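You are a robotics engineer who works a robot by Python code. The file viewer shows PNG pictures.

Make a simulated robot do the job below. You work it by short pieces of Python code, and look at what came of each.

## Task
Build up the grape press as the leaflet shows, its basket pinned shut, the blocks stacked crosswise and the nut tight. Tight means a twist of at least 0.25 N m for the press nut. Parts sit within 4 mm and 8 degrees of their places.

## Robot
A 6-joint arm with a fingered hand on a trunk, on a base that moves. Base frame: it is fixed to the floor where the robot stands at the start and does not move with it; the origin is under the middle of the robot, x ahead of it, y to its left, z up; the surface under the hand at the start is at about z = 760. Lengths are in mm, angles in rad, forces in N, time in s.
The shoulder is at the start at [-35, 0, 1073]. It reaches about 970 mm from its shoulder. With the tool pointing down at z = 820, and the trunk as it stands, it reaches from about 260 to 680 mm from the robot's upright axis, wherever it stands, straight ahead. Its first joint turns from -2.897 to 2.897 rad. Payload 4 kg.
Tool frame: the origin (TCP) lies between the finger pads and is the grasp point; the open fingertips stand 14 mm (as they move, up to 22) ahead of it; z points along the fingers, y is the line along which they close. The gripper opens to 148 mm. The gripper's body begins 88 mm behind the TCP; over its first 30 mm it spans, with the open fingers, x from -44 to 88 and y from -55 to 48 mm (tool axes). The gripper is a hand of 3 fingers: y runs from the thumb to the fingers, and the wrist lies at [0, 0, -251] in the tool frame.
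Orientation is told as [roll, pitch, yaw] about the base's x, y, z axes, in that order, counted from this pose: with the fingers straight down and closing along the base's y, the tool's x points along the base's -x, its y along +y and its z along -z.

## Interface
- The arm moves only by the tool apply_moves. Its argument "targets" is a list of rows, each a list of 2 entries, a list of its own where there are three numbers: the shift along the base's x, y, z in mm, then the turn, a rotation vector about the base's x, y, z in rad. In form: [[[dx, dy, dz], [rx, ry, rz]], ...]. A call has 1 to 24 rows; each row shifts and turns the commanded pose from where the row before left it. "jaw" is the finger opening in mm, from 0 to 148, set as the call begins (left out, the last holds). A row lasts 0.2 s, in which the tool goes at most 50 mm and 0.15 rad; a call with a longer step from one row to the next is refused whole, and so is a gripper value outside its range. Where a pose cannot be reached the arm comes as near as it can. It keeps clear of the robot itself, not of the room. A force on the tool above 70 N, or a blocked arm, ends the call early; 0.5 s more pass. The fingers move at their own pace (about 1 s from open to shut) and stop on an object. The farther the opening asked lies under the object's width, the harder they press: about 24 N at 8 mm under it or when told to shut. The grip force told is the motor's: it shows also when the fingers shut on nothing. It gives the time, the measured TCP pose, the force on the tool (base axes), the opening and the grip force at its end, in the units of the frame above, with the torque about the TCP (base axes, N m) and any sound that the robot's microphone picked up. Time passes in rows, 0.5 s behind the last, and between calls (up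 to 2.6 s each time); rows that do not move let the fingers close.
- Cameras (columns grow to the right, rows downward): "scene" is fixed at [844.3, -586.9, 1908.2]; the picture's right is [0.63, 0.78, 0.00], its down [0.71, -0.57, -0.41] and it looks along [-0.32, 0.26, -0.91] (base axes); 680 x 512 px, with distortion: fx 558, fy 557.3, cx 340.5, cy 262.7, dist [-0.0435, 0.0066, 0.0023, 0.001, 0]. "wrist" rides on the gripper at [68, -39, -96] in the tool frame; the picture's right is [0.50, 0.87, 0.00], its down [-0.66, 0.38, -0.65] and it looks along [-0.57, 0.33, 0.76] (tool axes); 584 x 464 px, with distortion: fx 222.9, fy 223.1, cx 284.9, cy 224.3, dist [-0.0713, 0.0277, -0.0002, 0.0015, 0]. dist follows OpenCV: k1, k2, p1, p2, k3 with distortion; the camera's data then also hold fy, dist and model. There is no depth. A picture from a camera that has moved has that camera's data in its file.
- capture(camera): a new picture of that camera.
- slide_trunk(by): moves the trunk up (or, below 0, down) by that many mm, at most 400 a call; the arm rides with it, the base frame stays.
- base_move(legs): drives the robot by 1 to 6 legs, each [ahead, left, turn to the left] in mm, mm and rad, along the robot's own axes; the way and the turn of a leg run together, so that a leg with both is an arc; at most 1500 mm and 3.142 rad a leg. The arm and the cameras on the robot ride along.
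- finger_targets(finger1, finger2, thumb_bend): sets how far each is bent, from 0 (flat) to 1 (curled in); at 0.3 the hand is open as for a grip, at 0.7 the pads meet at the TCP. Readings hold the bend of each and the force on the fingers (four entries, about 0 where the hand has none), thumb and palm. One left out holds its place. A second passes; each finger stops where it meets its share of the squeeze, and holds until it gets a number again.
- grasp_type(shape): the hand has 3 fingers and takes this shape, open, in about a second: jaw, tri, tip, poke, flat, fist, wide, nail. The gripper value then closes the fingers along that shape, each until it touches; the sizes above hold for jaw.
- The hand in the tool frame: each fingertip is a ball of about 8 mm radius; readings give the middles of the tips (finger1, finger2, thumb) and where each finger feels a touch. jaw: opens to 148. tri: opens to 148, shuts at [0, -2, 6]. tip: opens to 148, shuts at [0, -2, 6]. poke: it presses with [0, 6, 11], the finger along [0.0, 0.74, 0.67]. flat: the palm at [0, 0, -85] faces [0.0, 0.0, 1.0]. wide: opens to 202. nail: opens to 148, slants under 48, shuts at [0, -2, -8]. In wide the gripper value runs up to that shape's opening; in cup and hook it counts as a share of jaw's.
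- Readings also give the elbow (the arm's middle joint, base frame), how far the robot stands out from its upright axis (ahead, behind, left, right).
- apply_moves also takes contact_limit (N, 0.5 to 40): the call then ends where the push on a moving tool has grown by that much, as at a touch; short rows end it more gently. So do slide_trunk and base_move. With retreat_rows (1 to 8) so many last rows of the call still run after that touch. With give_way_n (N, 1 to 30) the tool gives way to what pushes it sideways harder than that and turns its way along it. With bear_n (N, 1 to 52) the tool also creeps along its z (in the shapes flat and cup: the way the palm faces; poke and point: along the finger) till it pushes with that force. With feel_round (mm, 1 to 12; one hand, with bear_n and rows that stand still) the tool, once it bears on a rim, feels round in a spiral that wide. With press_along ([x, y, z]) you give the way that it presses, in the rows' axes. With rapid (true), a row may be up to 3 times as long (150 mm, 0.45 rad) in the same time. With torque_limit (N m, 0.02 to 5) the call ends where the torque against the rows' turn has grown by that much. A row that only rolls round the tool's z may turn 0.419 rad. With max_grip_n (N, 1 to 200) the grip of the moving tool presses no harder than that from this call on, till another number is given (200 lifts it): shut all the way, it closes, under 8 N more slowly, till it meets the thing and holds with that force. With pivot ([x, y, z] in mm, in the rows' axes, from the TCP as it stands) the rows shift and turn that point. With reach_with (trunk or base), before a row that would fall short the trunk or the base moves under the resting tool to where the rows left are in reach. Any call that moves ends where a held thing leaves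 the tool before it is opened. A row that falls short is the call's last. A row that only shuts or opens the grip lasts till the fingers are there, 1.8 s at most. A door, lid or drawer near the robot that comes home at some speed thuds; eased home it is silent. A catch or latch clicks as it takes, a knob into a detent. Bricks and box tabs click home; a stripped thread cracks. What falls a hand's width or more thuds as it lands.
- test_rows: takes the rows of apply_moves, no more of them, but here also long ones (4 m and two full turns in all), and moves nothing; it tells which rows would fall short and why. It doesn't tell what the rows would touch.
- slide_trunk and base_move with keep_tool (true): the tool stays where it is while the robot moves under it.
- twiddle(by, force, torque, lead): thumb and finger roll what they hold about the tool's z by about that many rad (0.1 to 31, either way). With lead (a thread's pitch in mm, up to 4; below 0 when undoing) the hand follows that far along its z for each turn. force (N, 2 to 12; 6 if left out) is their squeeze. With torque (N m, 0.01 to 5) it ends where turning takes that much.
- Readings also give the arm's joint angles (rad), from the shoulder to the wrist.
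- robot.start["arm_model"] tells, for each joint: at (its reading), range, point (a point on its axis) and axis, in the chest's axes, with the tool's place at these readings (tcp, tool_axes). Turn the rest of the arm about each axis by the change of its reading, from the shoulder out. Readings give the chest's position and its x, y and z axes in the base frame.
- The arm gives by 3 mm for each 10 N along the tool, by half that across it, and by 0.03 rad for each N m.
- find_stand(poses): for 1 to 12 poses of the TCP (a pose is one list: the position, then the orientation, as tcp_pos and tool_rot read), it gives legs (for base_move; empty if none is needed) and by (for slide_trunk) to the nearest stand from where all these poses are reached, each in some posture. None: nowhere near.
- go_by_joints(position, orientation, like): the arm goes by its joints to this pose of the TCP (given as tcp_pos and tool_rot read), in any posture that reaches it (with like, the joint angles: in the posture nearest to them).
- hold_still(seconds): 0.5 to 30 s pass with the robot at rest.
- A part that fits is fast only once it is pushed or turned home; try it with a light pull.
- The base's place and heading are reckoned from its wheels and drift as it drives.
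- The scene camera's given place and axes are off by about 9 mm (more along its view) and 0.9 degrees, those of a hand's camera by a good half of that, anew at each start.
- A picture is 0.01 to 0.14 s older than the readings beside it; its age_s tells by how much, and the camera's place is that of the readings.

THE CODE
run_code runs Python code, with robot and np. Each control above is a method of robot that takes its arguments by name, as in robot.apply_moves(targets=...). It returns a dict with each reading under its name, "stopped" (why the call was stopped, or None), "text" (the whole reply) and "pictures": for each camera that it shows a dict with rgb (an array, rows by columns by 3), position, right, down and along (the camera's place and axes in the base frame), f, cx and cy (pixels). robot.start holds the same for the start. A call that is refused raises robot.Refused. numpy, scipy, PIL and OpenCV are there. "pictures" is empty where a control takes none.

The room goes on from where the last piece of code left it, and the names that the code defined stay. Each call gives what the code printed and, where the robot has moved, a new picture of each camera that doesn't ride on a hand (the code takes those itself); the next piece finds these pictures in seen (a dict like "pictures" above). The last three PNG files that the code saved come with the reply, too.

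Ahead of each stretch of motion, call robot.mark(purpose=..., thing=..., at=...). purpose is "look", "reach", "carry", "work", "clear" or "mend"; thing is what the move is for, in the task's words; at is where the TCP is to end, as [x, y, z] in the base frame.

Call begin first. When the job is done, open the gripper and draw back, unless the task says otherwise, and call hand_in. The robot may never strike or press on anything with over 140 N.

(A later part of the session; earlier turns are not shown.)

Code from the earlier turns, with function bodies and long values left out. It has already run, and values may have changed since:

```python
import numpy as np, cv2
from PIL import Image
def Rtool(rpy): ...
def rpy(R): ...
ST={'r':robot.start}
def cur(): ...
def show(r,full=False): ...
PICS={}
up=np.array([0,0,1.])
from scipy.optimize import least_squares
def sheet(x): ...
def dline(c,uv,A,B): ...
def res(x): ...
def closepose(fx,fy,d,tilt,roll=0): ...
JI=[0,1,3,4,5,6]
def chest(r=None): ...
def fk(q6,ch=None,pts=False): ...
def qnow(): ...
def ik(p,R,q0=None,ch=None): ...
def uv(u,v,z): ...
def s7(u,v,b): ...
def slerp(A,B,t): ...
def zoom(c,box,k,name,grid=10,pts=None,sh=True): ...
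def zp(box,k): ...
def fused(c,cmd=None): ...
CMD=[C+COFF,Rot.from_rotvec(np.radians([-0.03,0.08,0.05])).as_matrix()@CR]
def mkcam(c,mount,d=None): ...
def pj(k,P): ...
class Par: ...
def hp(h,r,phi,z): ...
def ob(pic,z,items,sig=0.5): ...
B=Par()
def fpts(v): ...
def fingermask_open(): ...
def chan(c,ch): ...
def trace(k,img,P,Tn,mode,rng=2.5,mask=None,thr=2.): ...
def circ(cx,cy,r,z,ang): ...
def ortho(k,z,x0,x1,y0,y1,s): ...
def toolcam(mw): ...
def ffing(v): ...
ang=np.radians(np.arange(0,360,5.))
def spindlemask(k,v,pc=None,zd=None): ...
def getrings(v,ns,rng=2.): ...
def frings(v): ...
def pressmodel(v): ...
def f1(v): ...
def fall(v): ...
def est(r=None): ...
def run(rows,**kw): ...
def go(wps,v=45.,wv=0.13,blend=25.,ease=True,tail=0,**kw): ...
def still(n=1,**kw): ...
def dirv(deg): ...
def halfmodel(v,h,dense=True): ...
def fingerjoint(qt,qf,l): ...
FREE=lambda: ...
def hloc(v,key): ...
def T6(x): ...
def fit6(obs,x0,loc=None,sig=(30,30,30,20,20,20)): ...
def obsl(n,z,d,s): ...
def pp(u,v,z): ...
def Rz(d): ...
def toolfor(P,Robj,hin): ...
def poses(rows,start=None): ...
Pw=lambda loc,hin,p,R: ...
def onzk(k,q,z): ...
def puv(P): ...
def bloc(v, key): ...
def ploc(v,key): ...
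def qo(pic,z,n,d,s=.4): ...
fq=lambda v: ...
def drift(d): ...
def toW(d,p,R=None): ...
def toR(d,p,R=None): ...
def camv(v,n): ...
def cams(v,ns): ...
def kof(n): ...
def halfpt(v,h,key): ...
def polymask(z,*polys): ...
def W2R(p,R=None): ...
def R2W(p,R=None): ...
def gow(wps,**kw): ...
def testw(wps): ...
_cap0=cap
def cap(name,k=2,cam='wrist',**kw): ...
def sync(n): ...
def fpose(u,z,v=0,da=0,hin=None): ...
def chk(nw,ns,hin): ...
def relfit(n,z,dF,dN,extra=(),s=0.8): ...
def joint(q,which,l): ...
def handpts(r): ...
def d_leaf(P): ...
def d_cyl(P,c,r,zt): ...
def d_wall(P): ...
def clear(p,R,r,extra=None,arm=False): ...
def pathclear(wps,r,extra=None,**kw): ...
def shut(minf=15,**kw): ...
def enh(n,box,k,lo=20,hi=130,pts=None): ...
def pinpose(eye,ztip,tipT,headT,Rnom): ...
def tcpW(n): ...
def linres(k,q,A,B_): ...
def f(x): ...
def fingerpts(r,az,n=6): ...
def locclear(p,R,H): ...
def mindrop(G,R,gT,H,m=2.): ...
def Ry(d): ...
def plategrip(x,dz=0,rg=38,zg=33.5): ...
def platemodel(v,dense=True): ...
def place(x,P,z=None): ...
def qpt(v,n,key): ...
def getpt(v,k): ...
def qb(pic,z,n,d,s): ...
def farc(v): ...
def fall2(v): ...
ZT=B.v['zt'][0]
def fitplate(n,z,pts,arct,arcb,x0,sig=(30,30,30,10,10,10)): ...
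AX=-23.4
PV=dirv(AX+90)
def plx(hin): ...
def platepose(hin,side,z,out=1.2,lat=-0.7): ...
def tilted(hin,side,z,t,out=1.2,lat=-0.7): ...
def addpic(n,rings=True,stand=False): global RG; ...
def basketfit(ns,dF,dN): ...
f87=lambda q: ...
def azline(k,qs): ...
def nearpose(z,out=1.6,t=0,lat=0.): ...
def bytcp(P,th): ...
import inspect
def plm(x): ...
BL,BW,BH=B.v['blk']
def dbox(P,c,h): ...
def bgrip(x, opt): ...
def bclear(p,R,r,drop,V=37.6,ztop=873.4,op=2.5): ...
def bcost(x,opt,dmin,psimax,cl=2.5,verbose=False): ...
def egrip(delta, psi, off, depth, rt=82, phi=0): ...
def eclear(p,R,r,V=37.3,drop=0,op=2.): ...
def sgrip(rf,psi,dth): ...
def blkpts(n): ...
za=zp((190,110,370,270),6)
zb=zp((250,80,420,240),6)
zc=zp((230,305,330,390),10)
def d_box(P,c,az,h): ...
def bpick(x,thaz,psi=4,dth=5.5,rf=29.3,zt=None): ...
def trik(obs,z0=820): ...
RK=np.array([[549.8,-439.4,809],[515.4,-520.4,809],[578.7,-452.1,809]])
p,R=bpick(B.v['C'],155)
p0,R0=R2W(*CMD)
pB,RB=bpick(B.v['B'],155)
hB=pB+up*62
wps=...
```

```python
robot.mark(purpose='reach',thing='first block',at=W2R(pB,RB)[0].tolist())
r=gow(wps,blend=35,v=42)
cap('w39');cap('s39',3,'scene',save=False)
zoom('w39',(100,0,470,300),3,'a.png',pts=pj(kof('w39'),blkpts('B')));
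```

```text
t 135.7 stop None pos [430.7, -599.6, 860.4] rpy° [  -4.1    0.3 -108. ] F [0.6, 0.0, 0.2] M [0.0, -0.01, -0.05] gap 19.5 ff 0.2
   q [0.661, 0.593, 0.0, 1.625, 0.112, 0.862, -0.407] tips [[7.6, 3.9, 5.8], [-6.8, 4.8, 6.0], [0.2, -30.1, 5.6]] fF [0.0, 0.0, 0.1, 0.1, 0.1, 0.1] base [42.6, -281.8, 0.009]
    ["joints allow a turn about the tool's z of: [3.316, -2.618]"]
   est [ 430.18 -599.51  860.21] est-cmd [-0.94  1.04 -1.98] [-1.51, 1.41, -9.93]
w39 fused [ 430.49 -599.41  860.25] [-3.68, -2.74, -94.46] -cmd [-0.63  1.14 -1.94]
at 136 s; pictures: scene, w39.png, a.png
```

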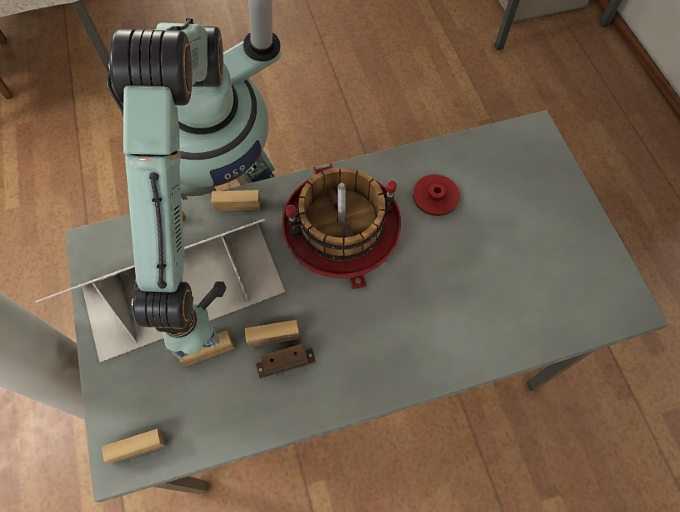

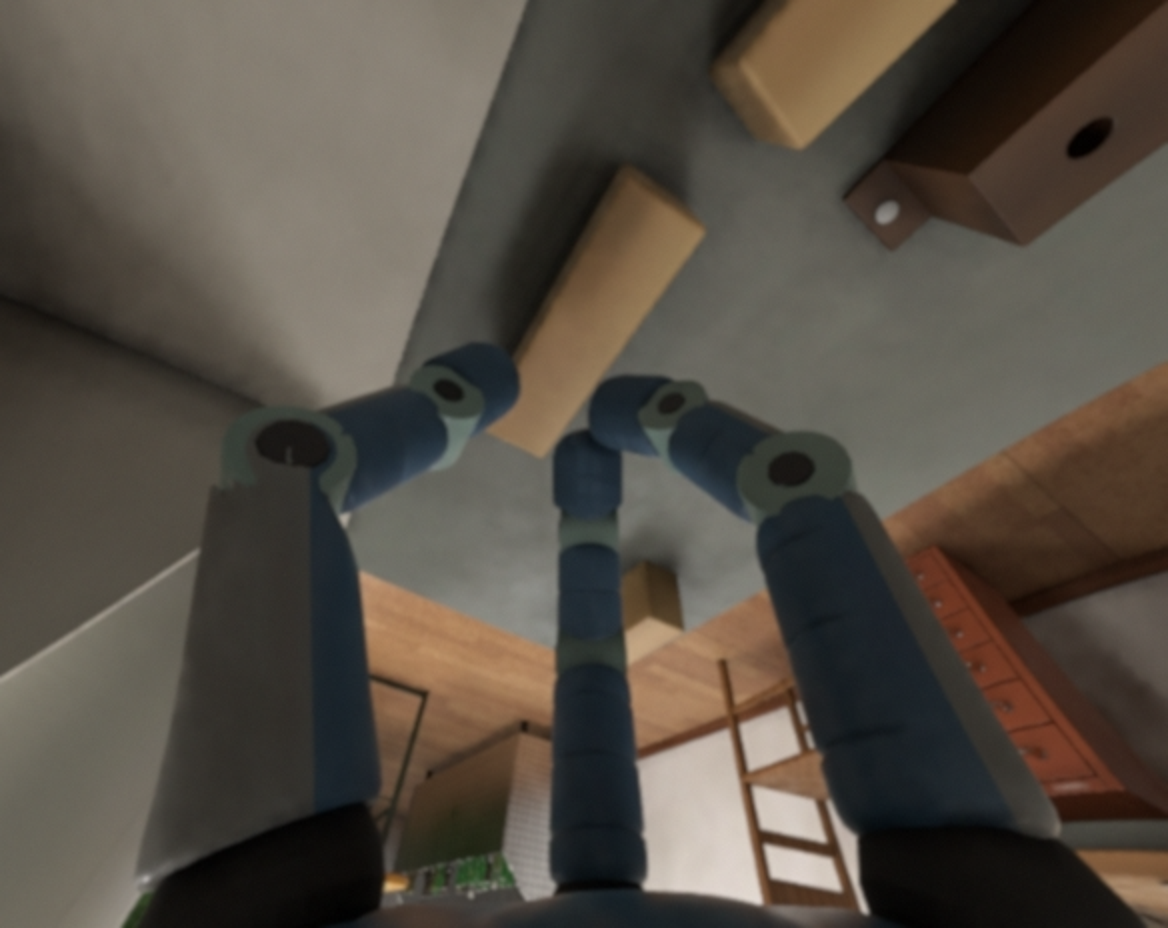

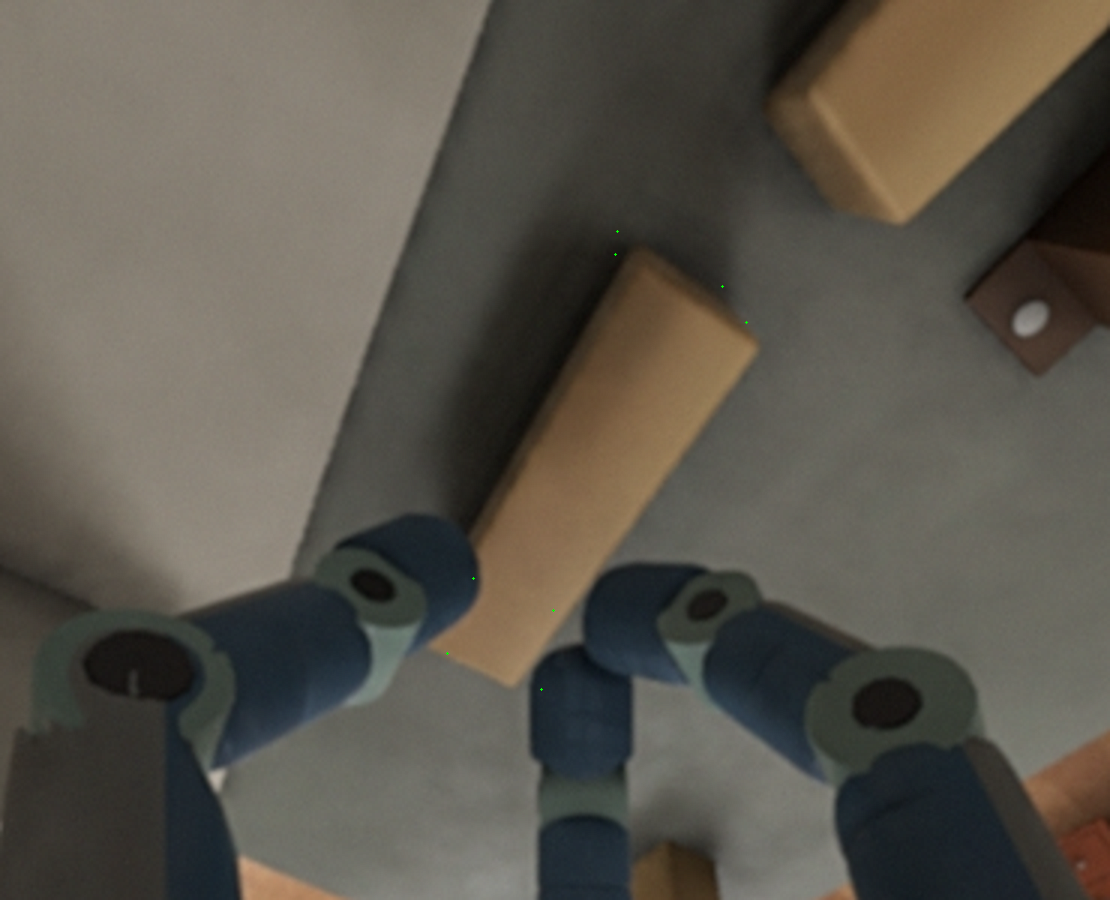

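```python
r=ST['r'];print(r['text'])
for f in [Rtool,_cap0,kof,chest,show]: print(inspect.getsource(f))
pf,Rf=fk(np.array(r['joint angles'])[JI],chest(r));print(pf,Rf,Rtool(r['tool_rot']),CMD[1])
c=PICS['w39'];print({k:c[k] for k in c if k not in('rgb',)})
```

```text
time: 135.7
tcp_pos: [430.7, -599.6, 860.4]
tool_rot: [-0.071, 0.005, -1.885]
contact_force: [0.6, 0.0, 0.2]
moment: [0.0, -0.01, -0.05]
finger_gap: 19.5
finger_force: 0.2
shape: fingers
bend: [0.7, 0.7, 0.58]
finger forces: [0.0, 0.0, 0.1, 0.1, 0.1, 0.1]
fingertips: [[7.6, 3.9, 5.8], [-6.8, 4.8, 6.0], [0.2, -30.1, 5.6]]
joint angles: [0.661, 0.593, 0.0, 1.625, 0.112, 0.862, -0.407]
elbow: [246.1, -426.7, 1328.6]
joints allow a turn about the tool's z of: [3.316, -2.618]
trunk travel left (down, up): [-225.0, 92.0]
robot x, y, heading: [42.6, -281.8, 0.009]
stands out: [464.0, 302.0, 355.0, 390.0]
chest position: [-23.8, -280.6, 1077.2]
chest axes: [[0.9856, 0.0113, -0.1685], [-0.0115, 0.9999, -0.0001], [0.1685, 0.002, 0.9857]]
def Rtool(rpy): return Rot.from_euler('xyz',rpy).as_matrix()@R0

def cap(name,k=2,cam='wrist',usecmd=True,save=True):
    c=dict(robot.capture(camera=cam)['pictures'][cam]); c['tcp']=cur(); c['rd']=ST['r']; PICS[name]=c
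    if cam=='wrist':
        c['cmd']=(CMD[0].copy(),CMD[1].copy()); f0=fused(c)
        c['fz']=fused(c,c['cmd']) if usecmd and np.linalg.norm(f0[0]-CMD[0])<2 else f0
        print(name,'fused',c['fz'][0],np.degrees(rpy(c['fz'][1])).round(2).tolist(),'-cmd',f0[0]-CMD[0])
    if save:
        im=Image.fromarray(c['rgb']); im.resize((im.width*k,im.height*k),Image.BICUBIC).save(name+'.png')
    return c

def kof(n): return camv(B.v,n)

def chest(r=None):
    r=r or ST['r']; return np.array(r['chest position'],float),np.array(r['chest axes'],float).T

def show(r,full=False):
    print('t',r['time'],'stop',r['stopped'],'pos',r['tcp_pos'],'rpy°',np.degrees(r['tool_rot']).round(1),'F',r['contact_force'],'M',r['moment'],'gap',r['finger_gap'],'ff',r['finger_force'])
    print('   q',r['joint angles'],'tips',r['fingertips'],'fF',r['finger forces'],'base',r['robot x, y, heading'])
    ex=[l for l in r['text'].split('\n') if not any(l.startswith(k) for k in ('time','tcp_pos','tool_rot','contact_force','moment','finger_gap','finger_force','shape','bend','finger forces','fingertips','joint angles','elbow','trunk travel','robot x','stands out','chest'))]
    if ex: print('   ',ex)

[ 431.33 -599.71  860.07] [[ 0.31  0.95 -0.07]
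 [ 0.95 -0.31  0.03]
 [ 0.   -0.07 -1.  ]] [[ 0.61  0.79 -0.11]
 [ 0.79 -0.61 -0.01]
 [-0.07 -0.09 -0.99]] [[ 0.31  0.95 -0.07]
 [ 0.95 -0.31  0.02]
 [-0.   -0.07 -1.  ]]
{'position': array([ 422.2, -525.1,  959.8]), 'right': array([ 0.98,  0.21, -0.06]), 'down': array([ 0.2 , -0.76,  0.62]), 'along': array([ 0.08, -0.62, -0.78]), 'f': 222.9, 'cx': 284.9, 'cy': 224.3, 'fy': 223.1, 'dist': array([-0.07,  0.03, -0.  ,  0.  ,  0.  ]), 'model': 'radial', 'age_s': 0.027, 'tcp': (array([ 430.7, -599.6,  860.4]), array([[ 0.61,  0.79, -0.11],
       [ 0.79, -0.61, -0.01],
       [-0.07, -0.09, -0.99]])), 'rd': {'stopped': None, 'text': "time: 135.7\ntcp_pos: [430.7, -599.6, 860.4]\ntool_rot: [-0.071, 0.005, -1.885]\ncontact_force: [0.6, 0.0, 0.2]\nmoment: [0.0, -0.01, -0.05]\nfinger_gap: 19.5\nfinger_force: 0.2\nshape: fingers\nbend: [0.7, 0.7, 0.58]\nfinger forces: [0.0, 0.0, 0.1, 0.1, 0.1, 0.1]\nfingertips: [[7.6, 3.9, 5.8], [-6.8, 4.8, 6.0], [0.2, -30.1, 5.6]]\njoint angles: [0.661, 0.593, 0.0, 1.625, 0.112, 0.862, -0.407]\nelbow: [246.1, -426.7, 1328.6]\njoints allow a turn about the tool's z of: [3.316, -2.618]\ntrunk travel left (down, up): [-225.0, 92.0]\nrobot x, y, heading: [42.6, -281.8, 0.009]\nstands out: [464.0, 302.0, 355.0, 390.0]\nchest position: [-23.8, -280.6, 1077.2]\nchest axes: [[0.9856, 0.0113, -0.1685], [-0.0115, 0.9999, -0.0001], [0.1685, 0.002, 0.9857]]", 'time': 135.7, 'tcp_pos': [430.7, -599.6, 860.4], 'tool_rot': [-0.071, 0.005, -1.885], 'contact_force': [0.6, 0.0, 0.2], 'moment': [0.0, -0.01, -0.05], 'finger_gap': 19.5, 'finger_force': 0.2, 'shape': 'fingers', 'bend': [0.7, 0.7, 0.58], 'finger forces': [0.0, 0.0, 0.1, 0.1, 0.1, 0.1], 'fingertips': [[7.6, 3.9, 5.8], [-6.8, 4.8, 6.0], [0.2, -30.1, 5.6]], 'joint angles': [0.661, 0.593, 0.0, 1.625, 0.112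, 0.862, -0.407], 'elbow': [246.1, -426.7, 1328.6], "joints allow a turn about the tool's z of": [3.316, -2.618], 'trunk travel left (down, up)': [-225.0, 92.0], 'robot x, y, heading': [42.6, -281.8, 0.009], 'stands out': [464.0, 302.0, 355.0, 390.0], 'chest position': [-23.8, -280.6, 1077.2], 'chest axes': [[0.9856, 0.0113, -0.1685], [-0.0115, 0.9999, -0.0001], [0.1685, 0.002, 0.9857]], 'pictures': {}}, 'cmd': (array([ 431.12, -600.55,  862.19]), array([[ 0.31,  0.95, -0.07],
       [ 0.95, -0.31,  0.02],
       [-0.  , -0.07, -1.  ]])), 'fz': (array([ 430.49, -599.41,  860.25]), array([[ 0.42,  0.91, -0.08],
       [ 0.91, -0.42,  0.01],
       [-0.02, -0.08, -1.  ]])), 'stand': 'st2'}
at 136 s; pictures: none, as the robot has not moved
```

```python
R0=np.diag([-1.,1,-1])
import types,builtins
used={}
def names(co):
    s=set(co.co_names)
    for c_ in co.co_consts:
        if isinstance(c_,types.CodeType): s|=names(c_)
    return s
G=globals()
for n_,f_ in list(G.items()):
    if isinstance(f_,types.FunctionType) and f_.__globals__ is G:
        for m_ in names(f_.__code__):
            if m_ in G and not isinstance(G[m_],(types.FunctionType,types.ModuleType,type)): used.setdefault(m_,[]).append(n_)
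print({k_:v_[:3] for k_,v_ in used.items()})
c=PICS['w39'];c['tcp']=cur();f0=fused(c);c['fz']=fused(c,c['cmd']) if np.linalg.norm(f0[0]-CMD[0])<2 else f0;print(c['fz'],np.degrees(rpy(c['fz'][1])))
zoom('w39',(200,50,400,250),5,'a.png',pts=pj(kof('w39'),blkpts('B')));
```

```text
{'R0': ['Rtool', 'rpy'], 'ST': ['cur', 'note', 'run'], 'LOG': ['note', 'run'], 'robot': ['run', 'test', 'fused'], 'CMD': ['run', 'go', 'poses'], 'STAND': ['cap', 'W2R', 'R2W'], 'Rct': ['camat', 'closepose', 'fused'], 'W0': ['camat', 'toolcam'], 'pct': ['camat', 'closepose'], 'up': ['sheet', 'uv', 'pp'], 'wleft': ['res'], 'wtop': ['res'], 'wright': ['res'], 'wTL': ['res'], 'S0': ['res'], 'c': ['res'], 'ey': ['closepose'], 'ex': ['closepose'], 'nrm': ['closepose'], 'o': ['closepose'], 'AM': ['fk'], 'JI': ['fk', 'qnow', 'fused'], 'x': ['ik', 'fingerjoint', 'fit6'], 'V': ['uv'], 'U': ['uv'], 'PICS': ['zoom', 'getrings', 'camv'], 'CR': ['dg'], 'PU': ['pp', 'puv'], 'PV': ['pp', 'puv'], 'PC': ['pp', 'puv', 'platepose'], 'OB': ['ob', 'fpts', 'addpic'], 'F2': ['ffing'], 'FD': ['ffing'], 'ang': ['spindlemask', 'getrings', 'pressmodel'], 'FM': ['getrings'], 'RG': ['frings', 'addpic'], 'B': ['fingerjoint', 'FREE', 'fit6'], 'v': ['fingerjoint', 'FREE', 'fit6'], 'ZT': ['qpt', 'plategrip', 'place'], 'QO': ['qo', 'fq'], 'DC': ['toW', 'toR'], 'NU': ['fpose', 'relfit'], 'NC': ['fpose', 'relfit', 'd_wall'], 'HIN2': ['fpose'], 'NV': ['fpose', 'relfit'], 'NA': ['fpose', 'relfit'], 'keys': ['chk'], 'tk': ['joint'], 'PALM': ['handpts'], 'BODY': ['handpts'], 'LQ': ['d_leaf'], 'QG': ['clear', 'pathclear'], 'OBST': ['clear'], 'RN': ['addpic'], 'RPL': ['plategrip'], 'ARC': ['farc'], 'AX': ['platepose', 'tilted', 'basketfit'], 'TH2': ['nearpose'], 'HP2': ['nearpose', 'bytcp'], 'DIRS': ['bgrip', 'egrip', 'sgrip'], 'BW': ['bgrip',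 'sgrip'], 'BL': ['egrip'], 'BH': ['bpick']}
(array([ 430.49, -599.41,  860.25]), array([[ 0.31,  0.95, -0.07],
       [ 0.95, -0.31,  0.03],
       [ 0.01, -0.07, -1.  ]])) [  -4.08    0.29 -108.04]
at 136 s; pictures: a.png
```

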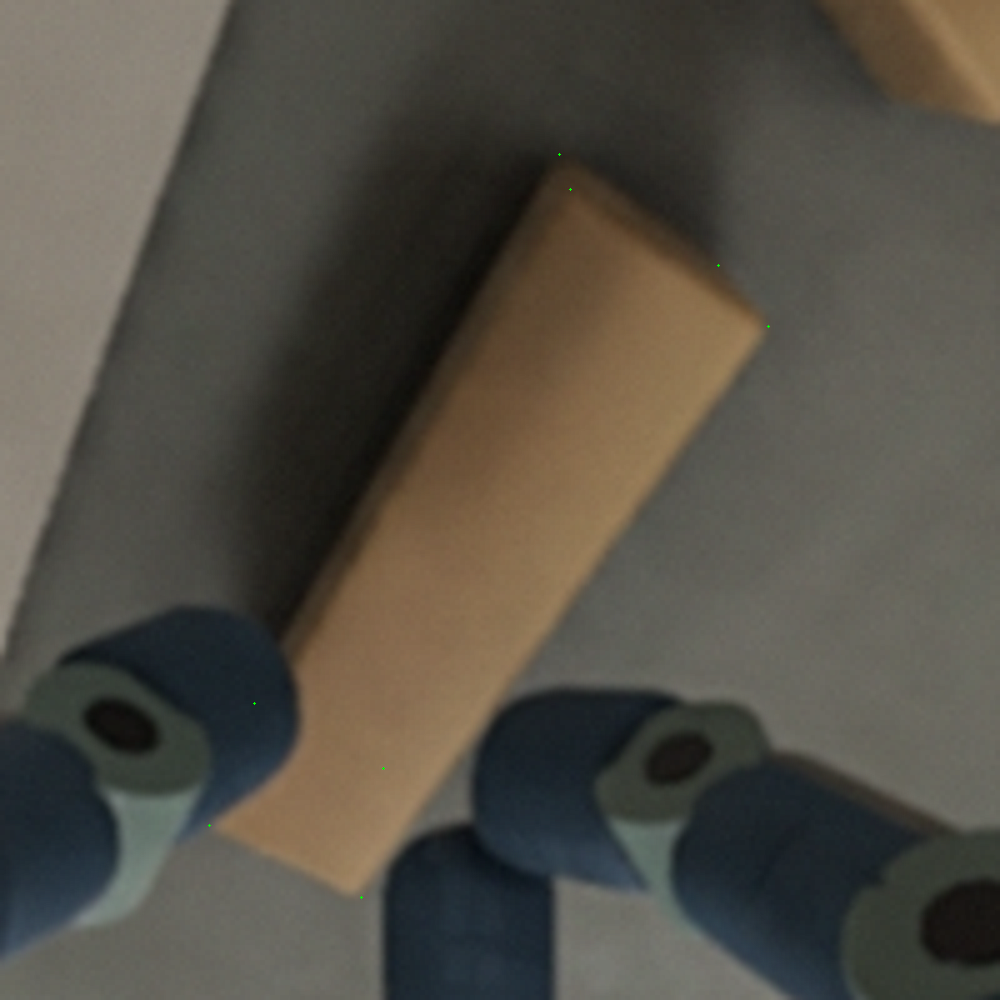

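```python
sync('w39')
r=gow([(pB,RB)],v=18,jaw=62)
cap('w40')
zoom('w40',(150,50,450,350),3,'a.png',pts=pj(kof('w40'),blkpts('B')));print(tcpW('w40')[0]-pB)
```

```text
t 137.0 stop None pos [431.4, -601.8, 801.2] rpy° [  -4.1   -0.3 -108. ] F [-0.8, 0.1, 0.2] M [-0.02, 0.04, 0.05] gap 61.7 ff 0.0
   q [0.646, 0.696, 0.0, 1.628, 0.108, 0.749, -0.4] tips [[34.6, 20.6, 6.1], [-34.2, 19.8, 6.2], [0.2, -39.3, 6.3]] fF [0.1, 0.1, 0.0, 0.0, 0.0, 0.0] base [42.6, -281.8, 0.009]
    ["joints allow a turn about the tool's z of: [3.316, -2.618]"]
   est [ 431.07 -601.39  801.49] est-cmd [-0.04 -0.8   1.31] [-0.3, 0.13, -0.01]
w40 fused [ 430.91 -600.73  801.36] [-3.98, -0.33, -107.96] -cmd [-0.28 -0.19  1.67]
[-0.2  -0.13  1.17]
at 137 s; pictures: scene, w40.png, a.png
```

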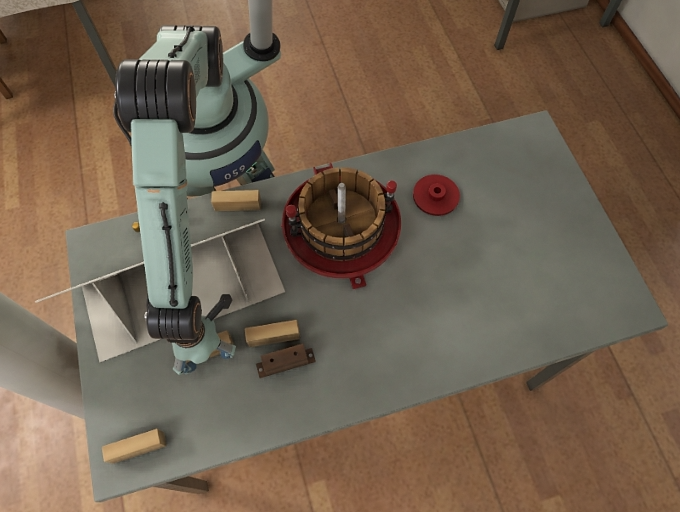

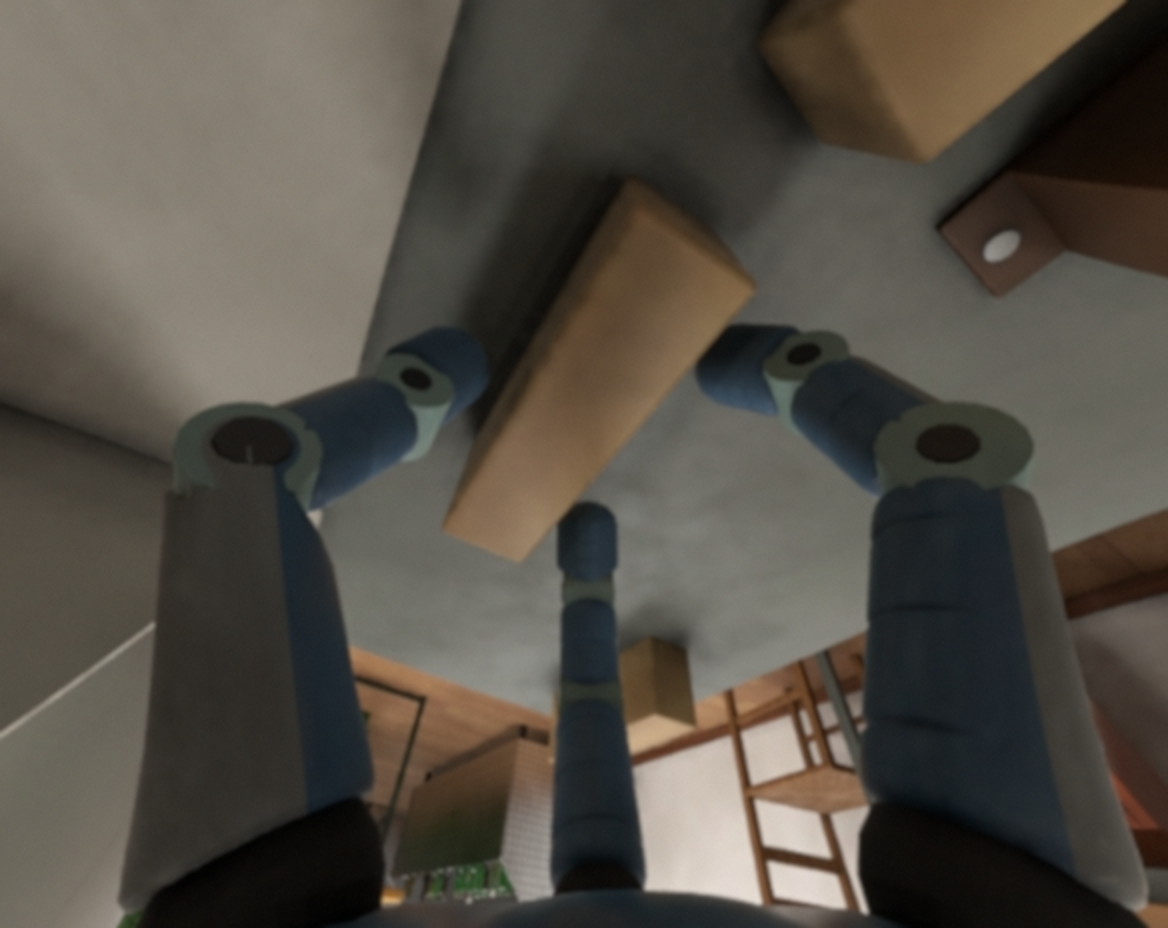

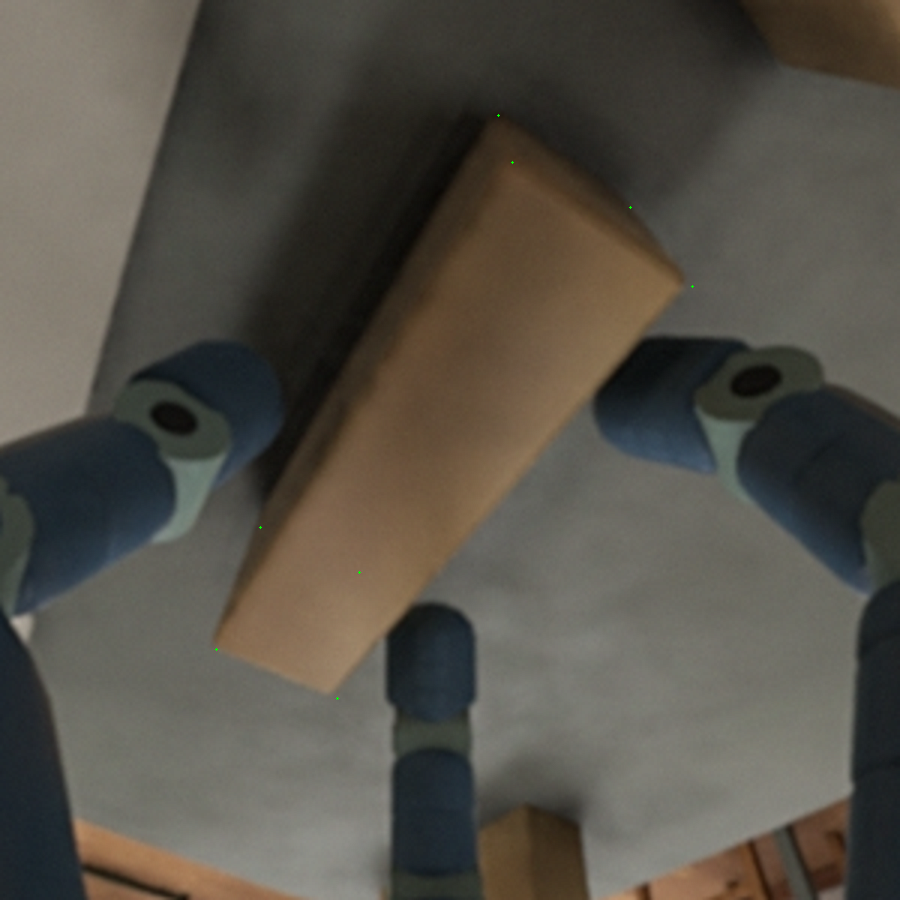

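```python
r=run([[[0,0,-2.0],[0,0,0]],[[0,0,0],[0,0,0]],[[0,0,0],[0,0,0]]],jaw=36,max_grip_n=16)
cap('w41')
```

```text
t 138.0 stop None pos [431.5, -600.9, 798.1] rpy° [  -4.1   -0.3 -108. ] F [-1.2, 0.5, 0.1] M [0.02, 0.0, 0.0] gap 40.3 ff 15.7
   q [0.646, 0.702, 0.0, 1.628, 0.11, 0.742, -0.4] tips [[12.3, 11.7, 0.6], [-12.5, 11.7, 0.5], [0.3, -28.1, 5.4]] fF [7.0, 6.8, 0.0, 0.1, 14.0, 0.0] base [42.6, -281.8, 0.009]
    ['mean force: [-0.12, 0.13, 0.03]', 'touch: [[11.8, 7.4, 4.0], [-12.3, 7.5, 4.5], [-0.5, -23.2, 4.5]]', "joints allow a turn about the tool's z of: [3.316, -2.618]"]
   est [ 431.14 -600.98  798.32] est-cmd [ 0.03 -0.38  0.13] [-0.31, 0.09, -0.07]
w41 fused [ 431.28 -600.82  798.39] [-3.97, -0.32, -107.96] -cmd [ 0.24 -0.33  0.29]
at 138 s; pictures: scene, w41.png
```

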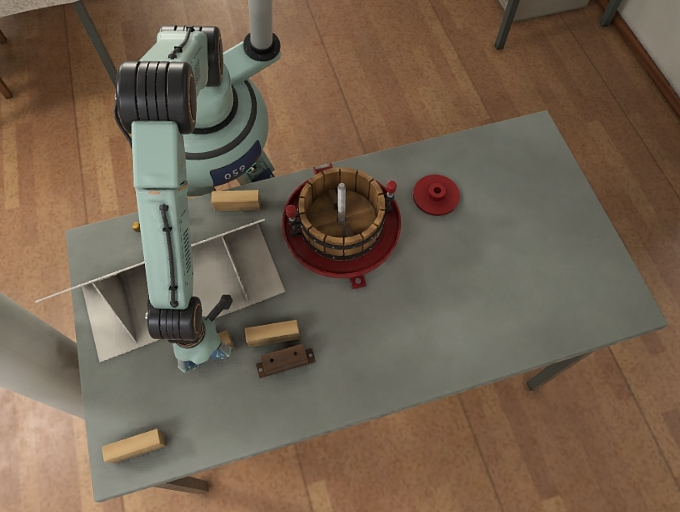

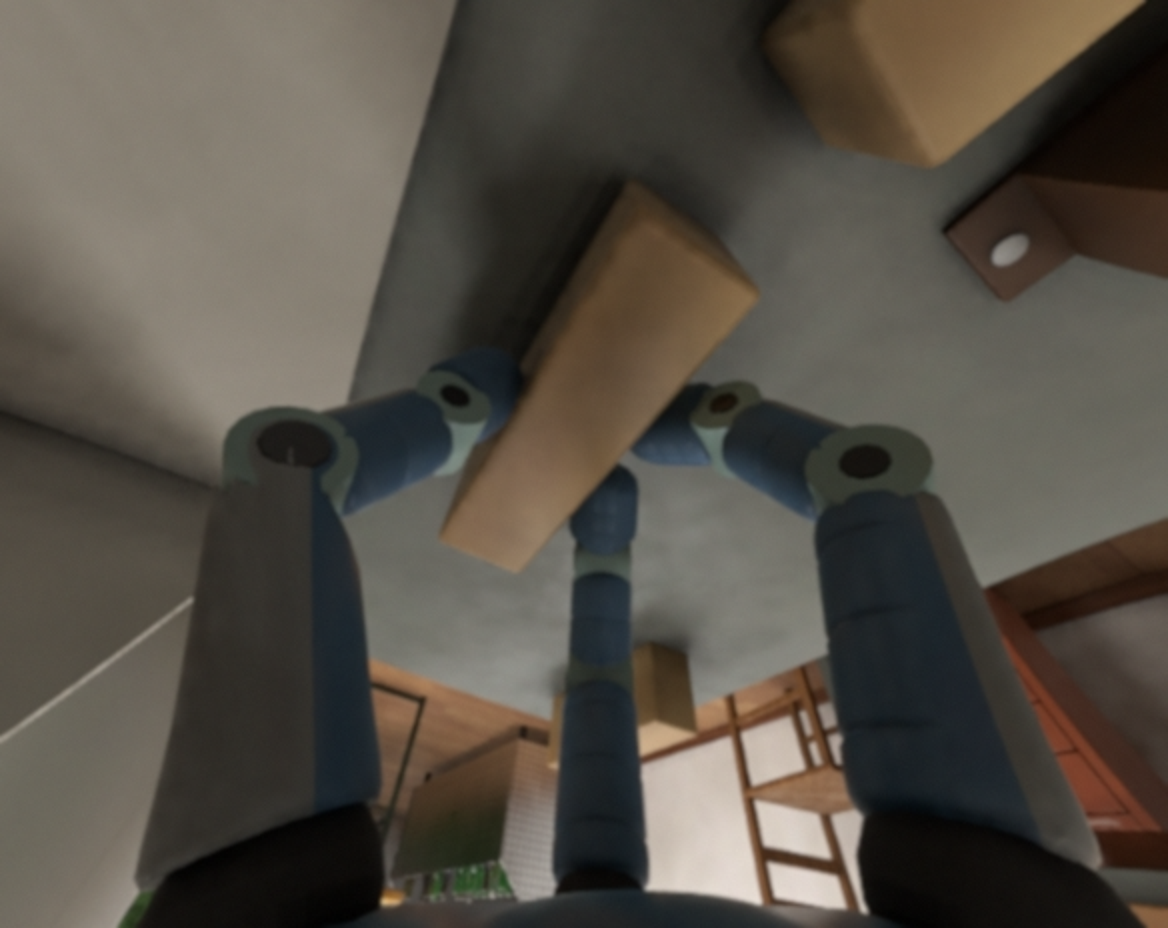

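```python
print(ST['r']['bend'])
k=kof('w41');pt,Rt=tcpW('w41')
tips=np.array(ST['r']['fingertips'])@Rt.T+pt;tou=np.array(ST['r']['touch'])@Rt.T+pt;print(tips,tou)
bx=(200,70,400,300)
Image.fromarray(enh('w41',bx,5,10,160,pts=pj(k,np.vstack([blkpts('B'),tips,tou])))).save('a.png')
Image.fromarray(enh('w40',bx,5,10,160,pts=pj(kof('w40'),blkpts('B')))).save('b.png')
```

```text
[0.67, 0.67, 0.58]
[[ 444.42 -593.64  796.97]
 [ 436.66 -617.19  797.19]
 [ 402.63 -592.5   795.  ]] [[ 439.96 -592.71  793.88]
 [ 432.47 -615.62  793.49]
 [ 407.09 -594.81  795.56]]
at 138 s; pictures: a.png, b.png
```

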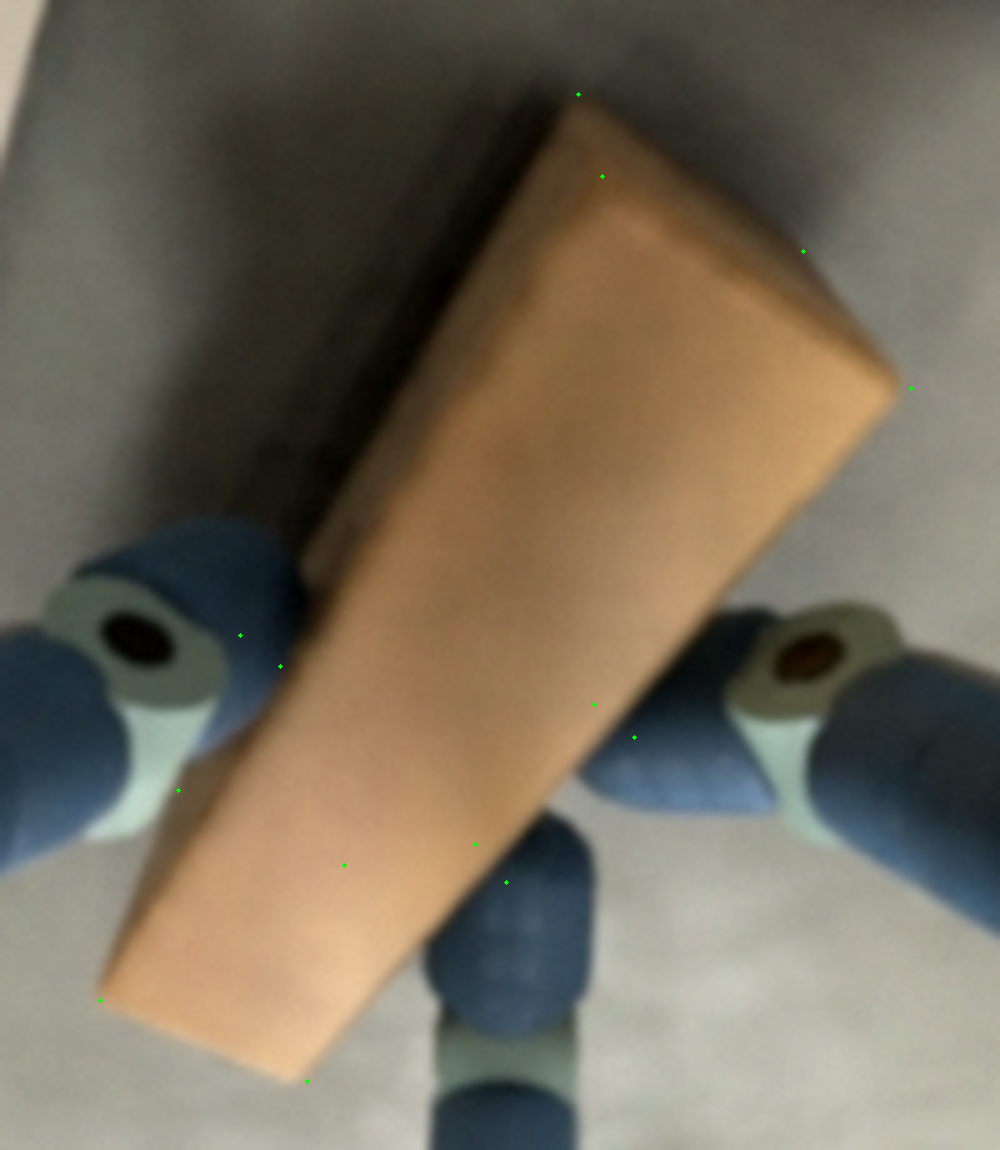

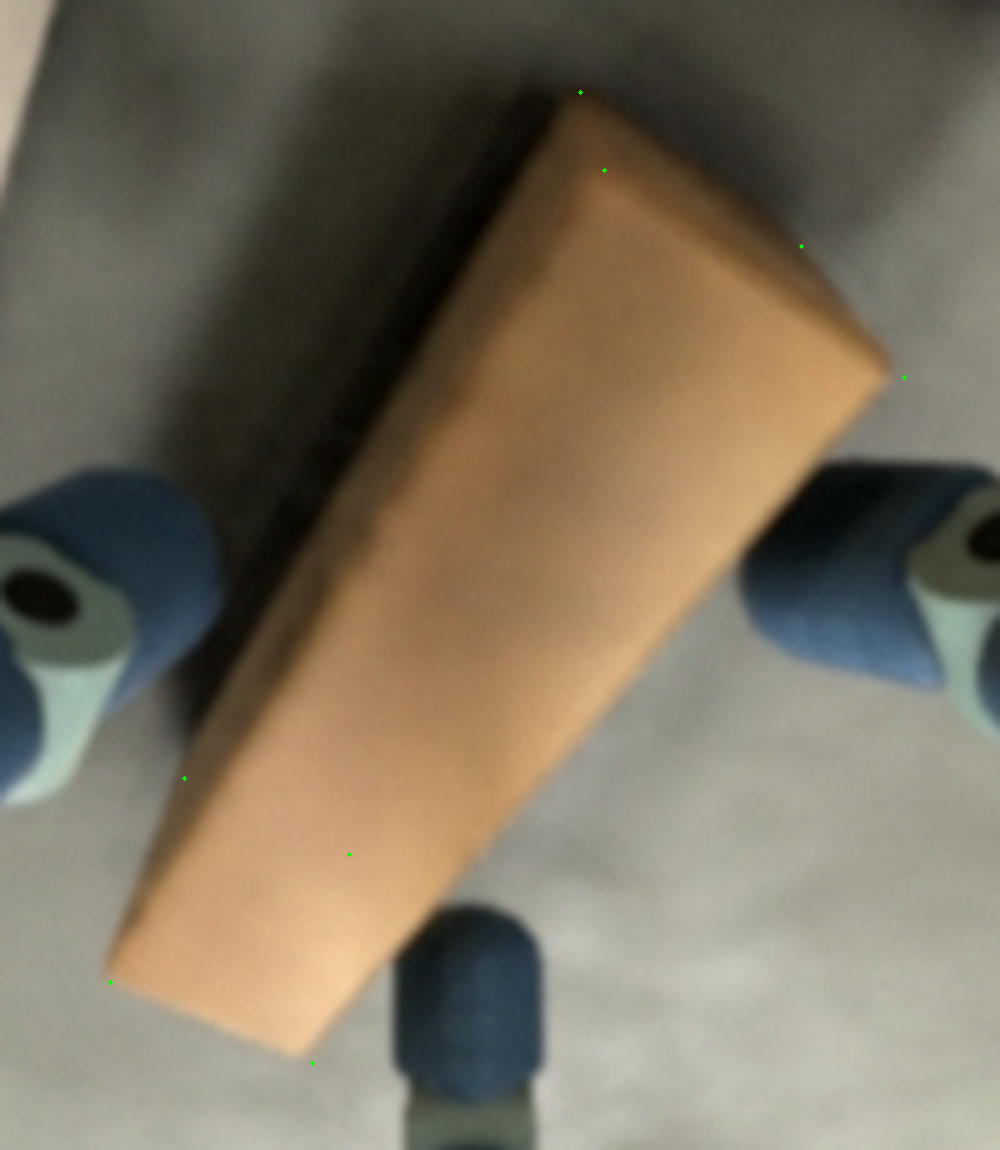

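```python
def inhand(x,n):
    pt,Rt=tcpW(n);Pb=np.array([x[0],x[1],ZT]);return Rt.T@(Pb-pt),Rt.T@Rz(x[2])
def blx(hin):
    Q=[[x_,y_,z_] for x_ in np.linspace(-BL/2,BL/2,19) for y_ in(-BW/2,BW/2) for z_ in(0,BH/2,BH)]+[[x_,0,0] for x_ in np.linspace(-BL/2,BL/2,19)]
    return np.c_[np.array(Q)@hin[1].T+hin[0],np.zeros(len(Q))]
HB=inhand(B.v['B'],'w41');print(HB)
def bpose(u,v,z,az,hin): return toolfor(pp(u,v,z),Rz(az),hin)
sync('w41');ps,Rs=R2W(*CMD)
ph,Rh=bpose(0,-37.3,910,AX+180,HB);print(ph,np.degrees(rpy(Rh)))
wps=[(ps+up*60,Rs),(pp(215,-260,950),slerp(Rs,Rh,.25)),(pp(110,-95,1005),slerp(Rs,Rh,.8)),(ph+up*50-PV*8,Rh),(ph,Rh)]
pathclear(wps,[17,17,28],blx(HB),blend=30,v=40)
for z_ in(856,853,850,847): print(z_-831.7,{k_:round(v_,1) for k_,v_ in clear(*bpose(0,-37.3,z_,AX+180,HB),[22,22,30]).items() if k_ in('wall','spindle')})
```

```text
(array([ 0.34, -5.31, 38.18]), array([[ 1.  , -0.  , -0.  ],
       [-0.  , -1.  , -0.07],
       [-0.  ,  0.07, -1.  ]]))
[ 375.19 -228.1   947.72] [ -3.98  -0.28 -23.43]
17 rows, clearances {'leaf': 26.47, 'spindle': 9.74, 'wall': 11.53, 'pins': 35.02, 'pillar': 276.8, 'rack': 63.08, 'arm': 70.79, 'q4': 1.59, 'q7': 2.06}
24.299999999999955 {'spindle': 6.5, 'wall': 4.3}
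21.299999999999955 {'spindle': 3.6, 'wall': 2.7}
18.299999999999955 {'spindle': 0.7, 'wall': 1.7}
15.299999999999955 {'spindle': -2.0, 'wall': 0.6}
at 138 s; pictures: none, as the robot has not moved
```

```python
wps=[(ps+up*60,Rs),(pp(228,-250,950),slerp(Rs,Rh,.25)),(pp(120,-85,1005),slerp(Rs,Rh,.8)),(ph+up*50-PV*8,Rh),(ph,Rh)]
pathclear(wps,[17,17,28],blx(HB),blend=30,v=38)
robot.mark(purpose='carry',thing='first block',at=W2R(*bpose(0,-37.3,852,AX+180,HB))[0].tolist())
r=gow(wps,blend=30,v=38,max_grip_n=8)
cap('w42');cap('s42',3,'scene',save=False)
```

```text
18 rows, clearances {'leaf': 38.36, 'spindle': 9.74, 'wall': 11.53, 'pins': 35.02, 'pillar': 276.8, 'rack': 61.62, 'arm': 70.41, 'q4': 1.54, 'q7': 2.07}
t 142.1 stop None pos [378.4, -227.5, 949.1] rpy° [ -4.1   0.  -23.5] F [-0.1, -0.3, -1.7] M [0.02, 0.01, 0.0] gap 37.4 ff 3.7
   q [-0.18, 0.066, 0.0, 2.166, -0.124, 0.785, -0.883] tips [[19.6, 14.0, 5.2], [-18.4, 13.4, 4.8], [-0.4, -27.5, 6.8]] fF [2.3, 2.3, 0.1, 0.1, 4.6, 0.0] base [42.6, -281.8, 0.009]
    ['touch: [[18.9, 7.4, 4.2], [-19.3, 8.3, 5.1], [0.2, -21.7, 7.1]]', "joints allow a turn about the tool's z of: [3.84, -2.094]"]
   est [ 377.49 -227.52  948.89] est-cmd [ 2.43 -0.09  1.47] [0.11, 0.24, -0.31]
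w42 fused [ 377.44 -227.62  948.96] [-3.96, -0.0, -23.43] -cmd [ 2.38 -0.18  1.54]
at 142 s; pictures: scene, w42.png
```

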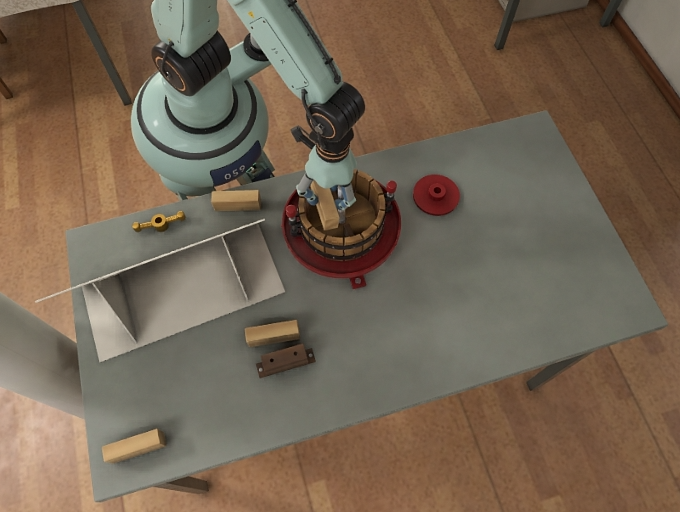

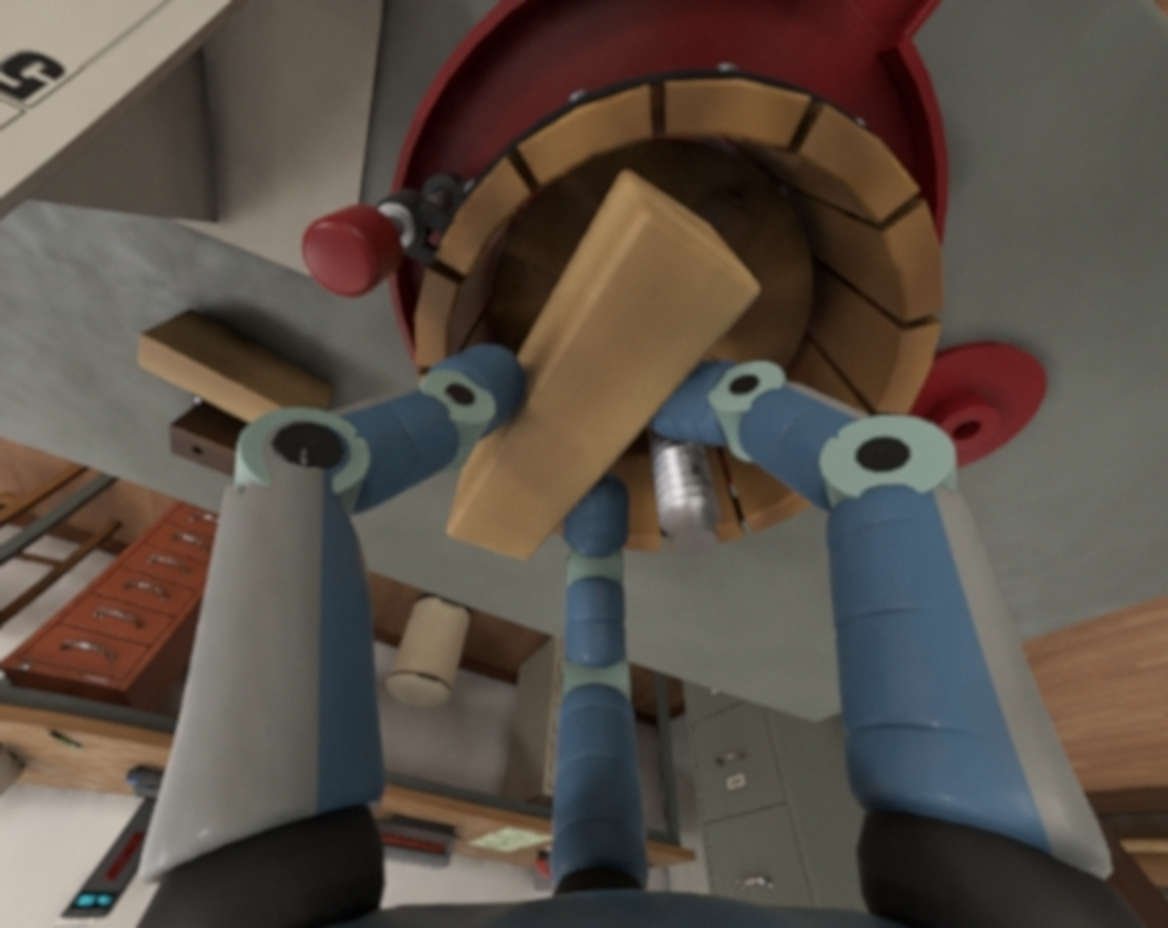

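```python
from scipy.ndimage import map_coordinates, gaussian_filter
def boxedges(k,x,dim=None,rr=1.2,n=14,sil=True):
    """sample points (local) on silhouette edges of a rounded box at pose x (bottom centre, T6)"""
    L,W,H=dim if dim is not None else B.v['blk'];h=np.array([L/2,W/2,H/2]);T=T6(x);cl=T.T@(k['position']-x[:3])-[0,0,H/2];out=[]
    for a in range(3):
        b,c_=(a+1)%3,(a+2)%3
        for sb in(-1,1):
            for sc in(-1,1):
                vb=sb*cl[b]>h[b];vc=sc*cl[c_]>h[c_]
                if vb==vc: continue
                m=max(4,int(n*h[a]/h[0]*1.6))
                for t in np.linspace(-1,1,m)*(h[a]-4):
                    q=np.zeros(3);q[a]=t;q[b]=sb*(h[b]-rr);q[c_]=sc*(h[c_]-rr);e=np.zeros(3);e[a]=1
                    nn=np.cross(e,q-cl);nn/=np.linalg.norm(nn)
                    if nn[b]*sb+nn[c_]*sc<0: nn=-nn
                    out.append((q+nn*rr+[0,0,H/2],e,nn))
    return out
def isblue(c_): return (c_[...,2]>c_[...,0]*1.15)
def edgeobs(n,x,dim=None,sr=4,rr=1.2,thr=3,mask=None):
    k=kof(n);im=gaussian_filter(PICS[n]['rgb'].astype(float),(.6,.6,0));T=T6(x);O=[];s=np.arange(-sr,sr+.01,.25)
    for q,e,nn in boxedges(k,x,dim,rr):
        P=x[:3]+np.array([q,q+e,q+nn])@T.T;u=pj(k,P);t=u[1]-u[0];t/=np.linalg.norm(t);m=np.array([t[1],-t[0]]);m*=np.sign(m@(u[2]-u[0]))
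        if not(6<u[0,0]<im.shape[1]-6 and 6<u[0,1]<im.shape[0]-6): continue
        if mask is not None and mask(u[0]): continue
        pr=np.mean([[map_coordinates(im[...,ch],(u[0]+s[:,None]*m+o_*t)[:,::-1].T,order=1) for ch in range(3)] for o_ in(-1,0,1)],0).T
        g=np.linalg.norm(np.gradient(pr,.25,axis=0),axis=1);i=np.argmax(g*np.exp(-.5*(s/(1.2*sr))**2))
        if i<2 or i>len(s)-3 or g[i]<thr: continue
        ins=pr[max(0,i-8)]
        if not ins[0]>ins[2]*1.35: continue
        w_=np.clip(g-.6*g[i],0,None)*(np.abs(s-s[i])<=1.5);O.append((q,u[0]+m*(w_@s)/w_.sum(),m,g[i]))
    return O
def edgefit(ns,x0,sig=(5,5,5,4,4,4),dim=None,rr=1.2,srs=(6,3,2),mask=None,verbose=True):
    ns=[ns] if isinstance(ns,str) else ns;x0=np.array(x0,float);x=x0.copy()
    for sr in srs:
        Os=[(kof(n),edgeobs(n,x,dim,sr if n[0]=='w' else min(sr,2.5),rr,mask=mask)) for n in ns]
        def f(y):
            T=T6(y);return np.concatenate([((pj(k,y[:3]+np.array([o_[0] for o_ in O])@T.T)-np.array([o_[1] for o_ in O]))*np.array([o_[2] for o_ in O])).sum(1)/.4 for k,O in Os if O]+[(y-x0)/np.array(sig)])
        s=least_squares(f,x,loss='cauchy',f_scale=1.5,x_scale=1.,diff_step=None);x=s.x
    if verbose: print(ns,'n',[len(O) for k,O in Os],'uvz',puv(x[:3]).round(2),'ang',x[3:5].round(2),'az-AX',round((x[5]-AX+90)%180-90,2),'med',np.median(np.abs(s.fun[:-6])).round(2),'sd',np.sqrt(np.diag(np.linalg.inv(s.jac.T@s.jac))).round(2))
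    return x,Os
xB=np.array([*B.v['B'][:2],ZT,0,0,B.v['B'][2]]);print(puv(xB[:3]))
for n_ in('w39','w40','w41'): edgefit(n_,xB)
def x6(P,Ro):
    s=least_squares(lambda a:(T6(np.r_[P,a])-Ro).ravel(),[0,0,np.degrees(np.arctan2(Ro[1,0],Ro[0,0]))]);return np.r_[P,s.x]
def held(n,hin): pt,Rt=tcpW(n);return x6(pt+Rt@hin[0],Rt@hin[1])
x0=held('w42',HB);print(puv(x0[:3]),x0[3:]);xb,Os=edgefit('w42',x0,srs=(8,4,2))
def corners(x): return x[:3]+np.array([bloc(B.v,a+b+c_) for a in'+-' for b in'nf' for c_ in'tb'])@T6(x).T
Image.fromarray(enh('w42',bx,5,10,190,pts=np.vstack([pj(kof('w42'),corners(xb)),[o_[1] for o_ in Os[0][1]]]))).save('a.png')
```

```text
[ 190.46 -351.17  760.72]
['w39'] n [56] uvz [ 190.25 -353.88  758.52] ang [2.04 2.61] az-AX -85.44 med 0.28 sd [0.17 0.53 0.71 0.43 0.74 0.18]
['w40'] n [66] uvz [ 189.06 -351.74  761.22] ang [ 0.39 -0.66] az-AX -85.23 med 0.45 sd [0.07 0.14 0.24 0.23 0.29 0.11]
['w41'] n [62] uvz [ 189.67 -351.4   761.89] ang [0.12 0.92] az-AX -85.39 med 0.69 sd [0.11 0.2  0.31 0.33 0.34 0.15]
[  2.03 -36.49 911.53] [ -0.06  -0.29 156.3 ]
['w42'] n [63] uvz [  0.59 -39.55 910.27] ang [ 4.42 -1.33] az-AX 0.05 med 0.49 sd [0.09 0.09 0.2  0.3  0.22 0.12]
at 142 s; pictures: a.png
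```

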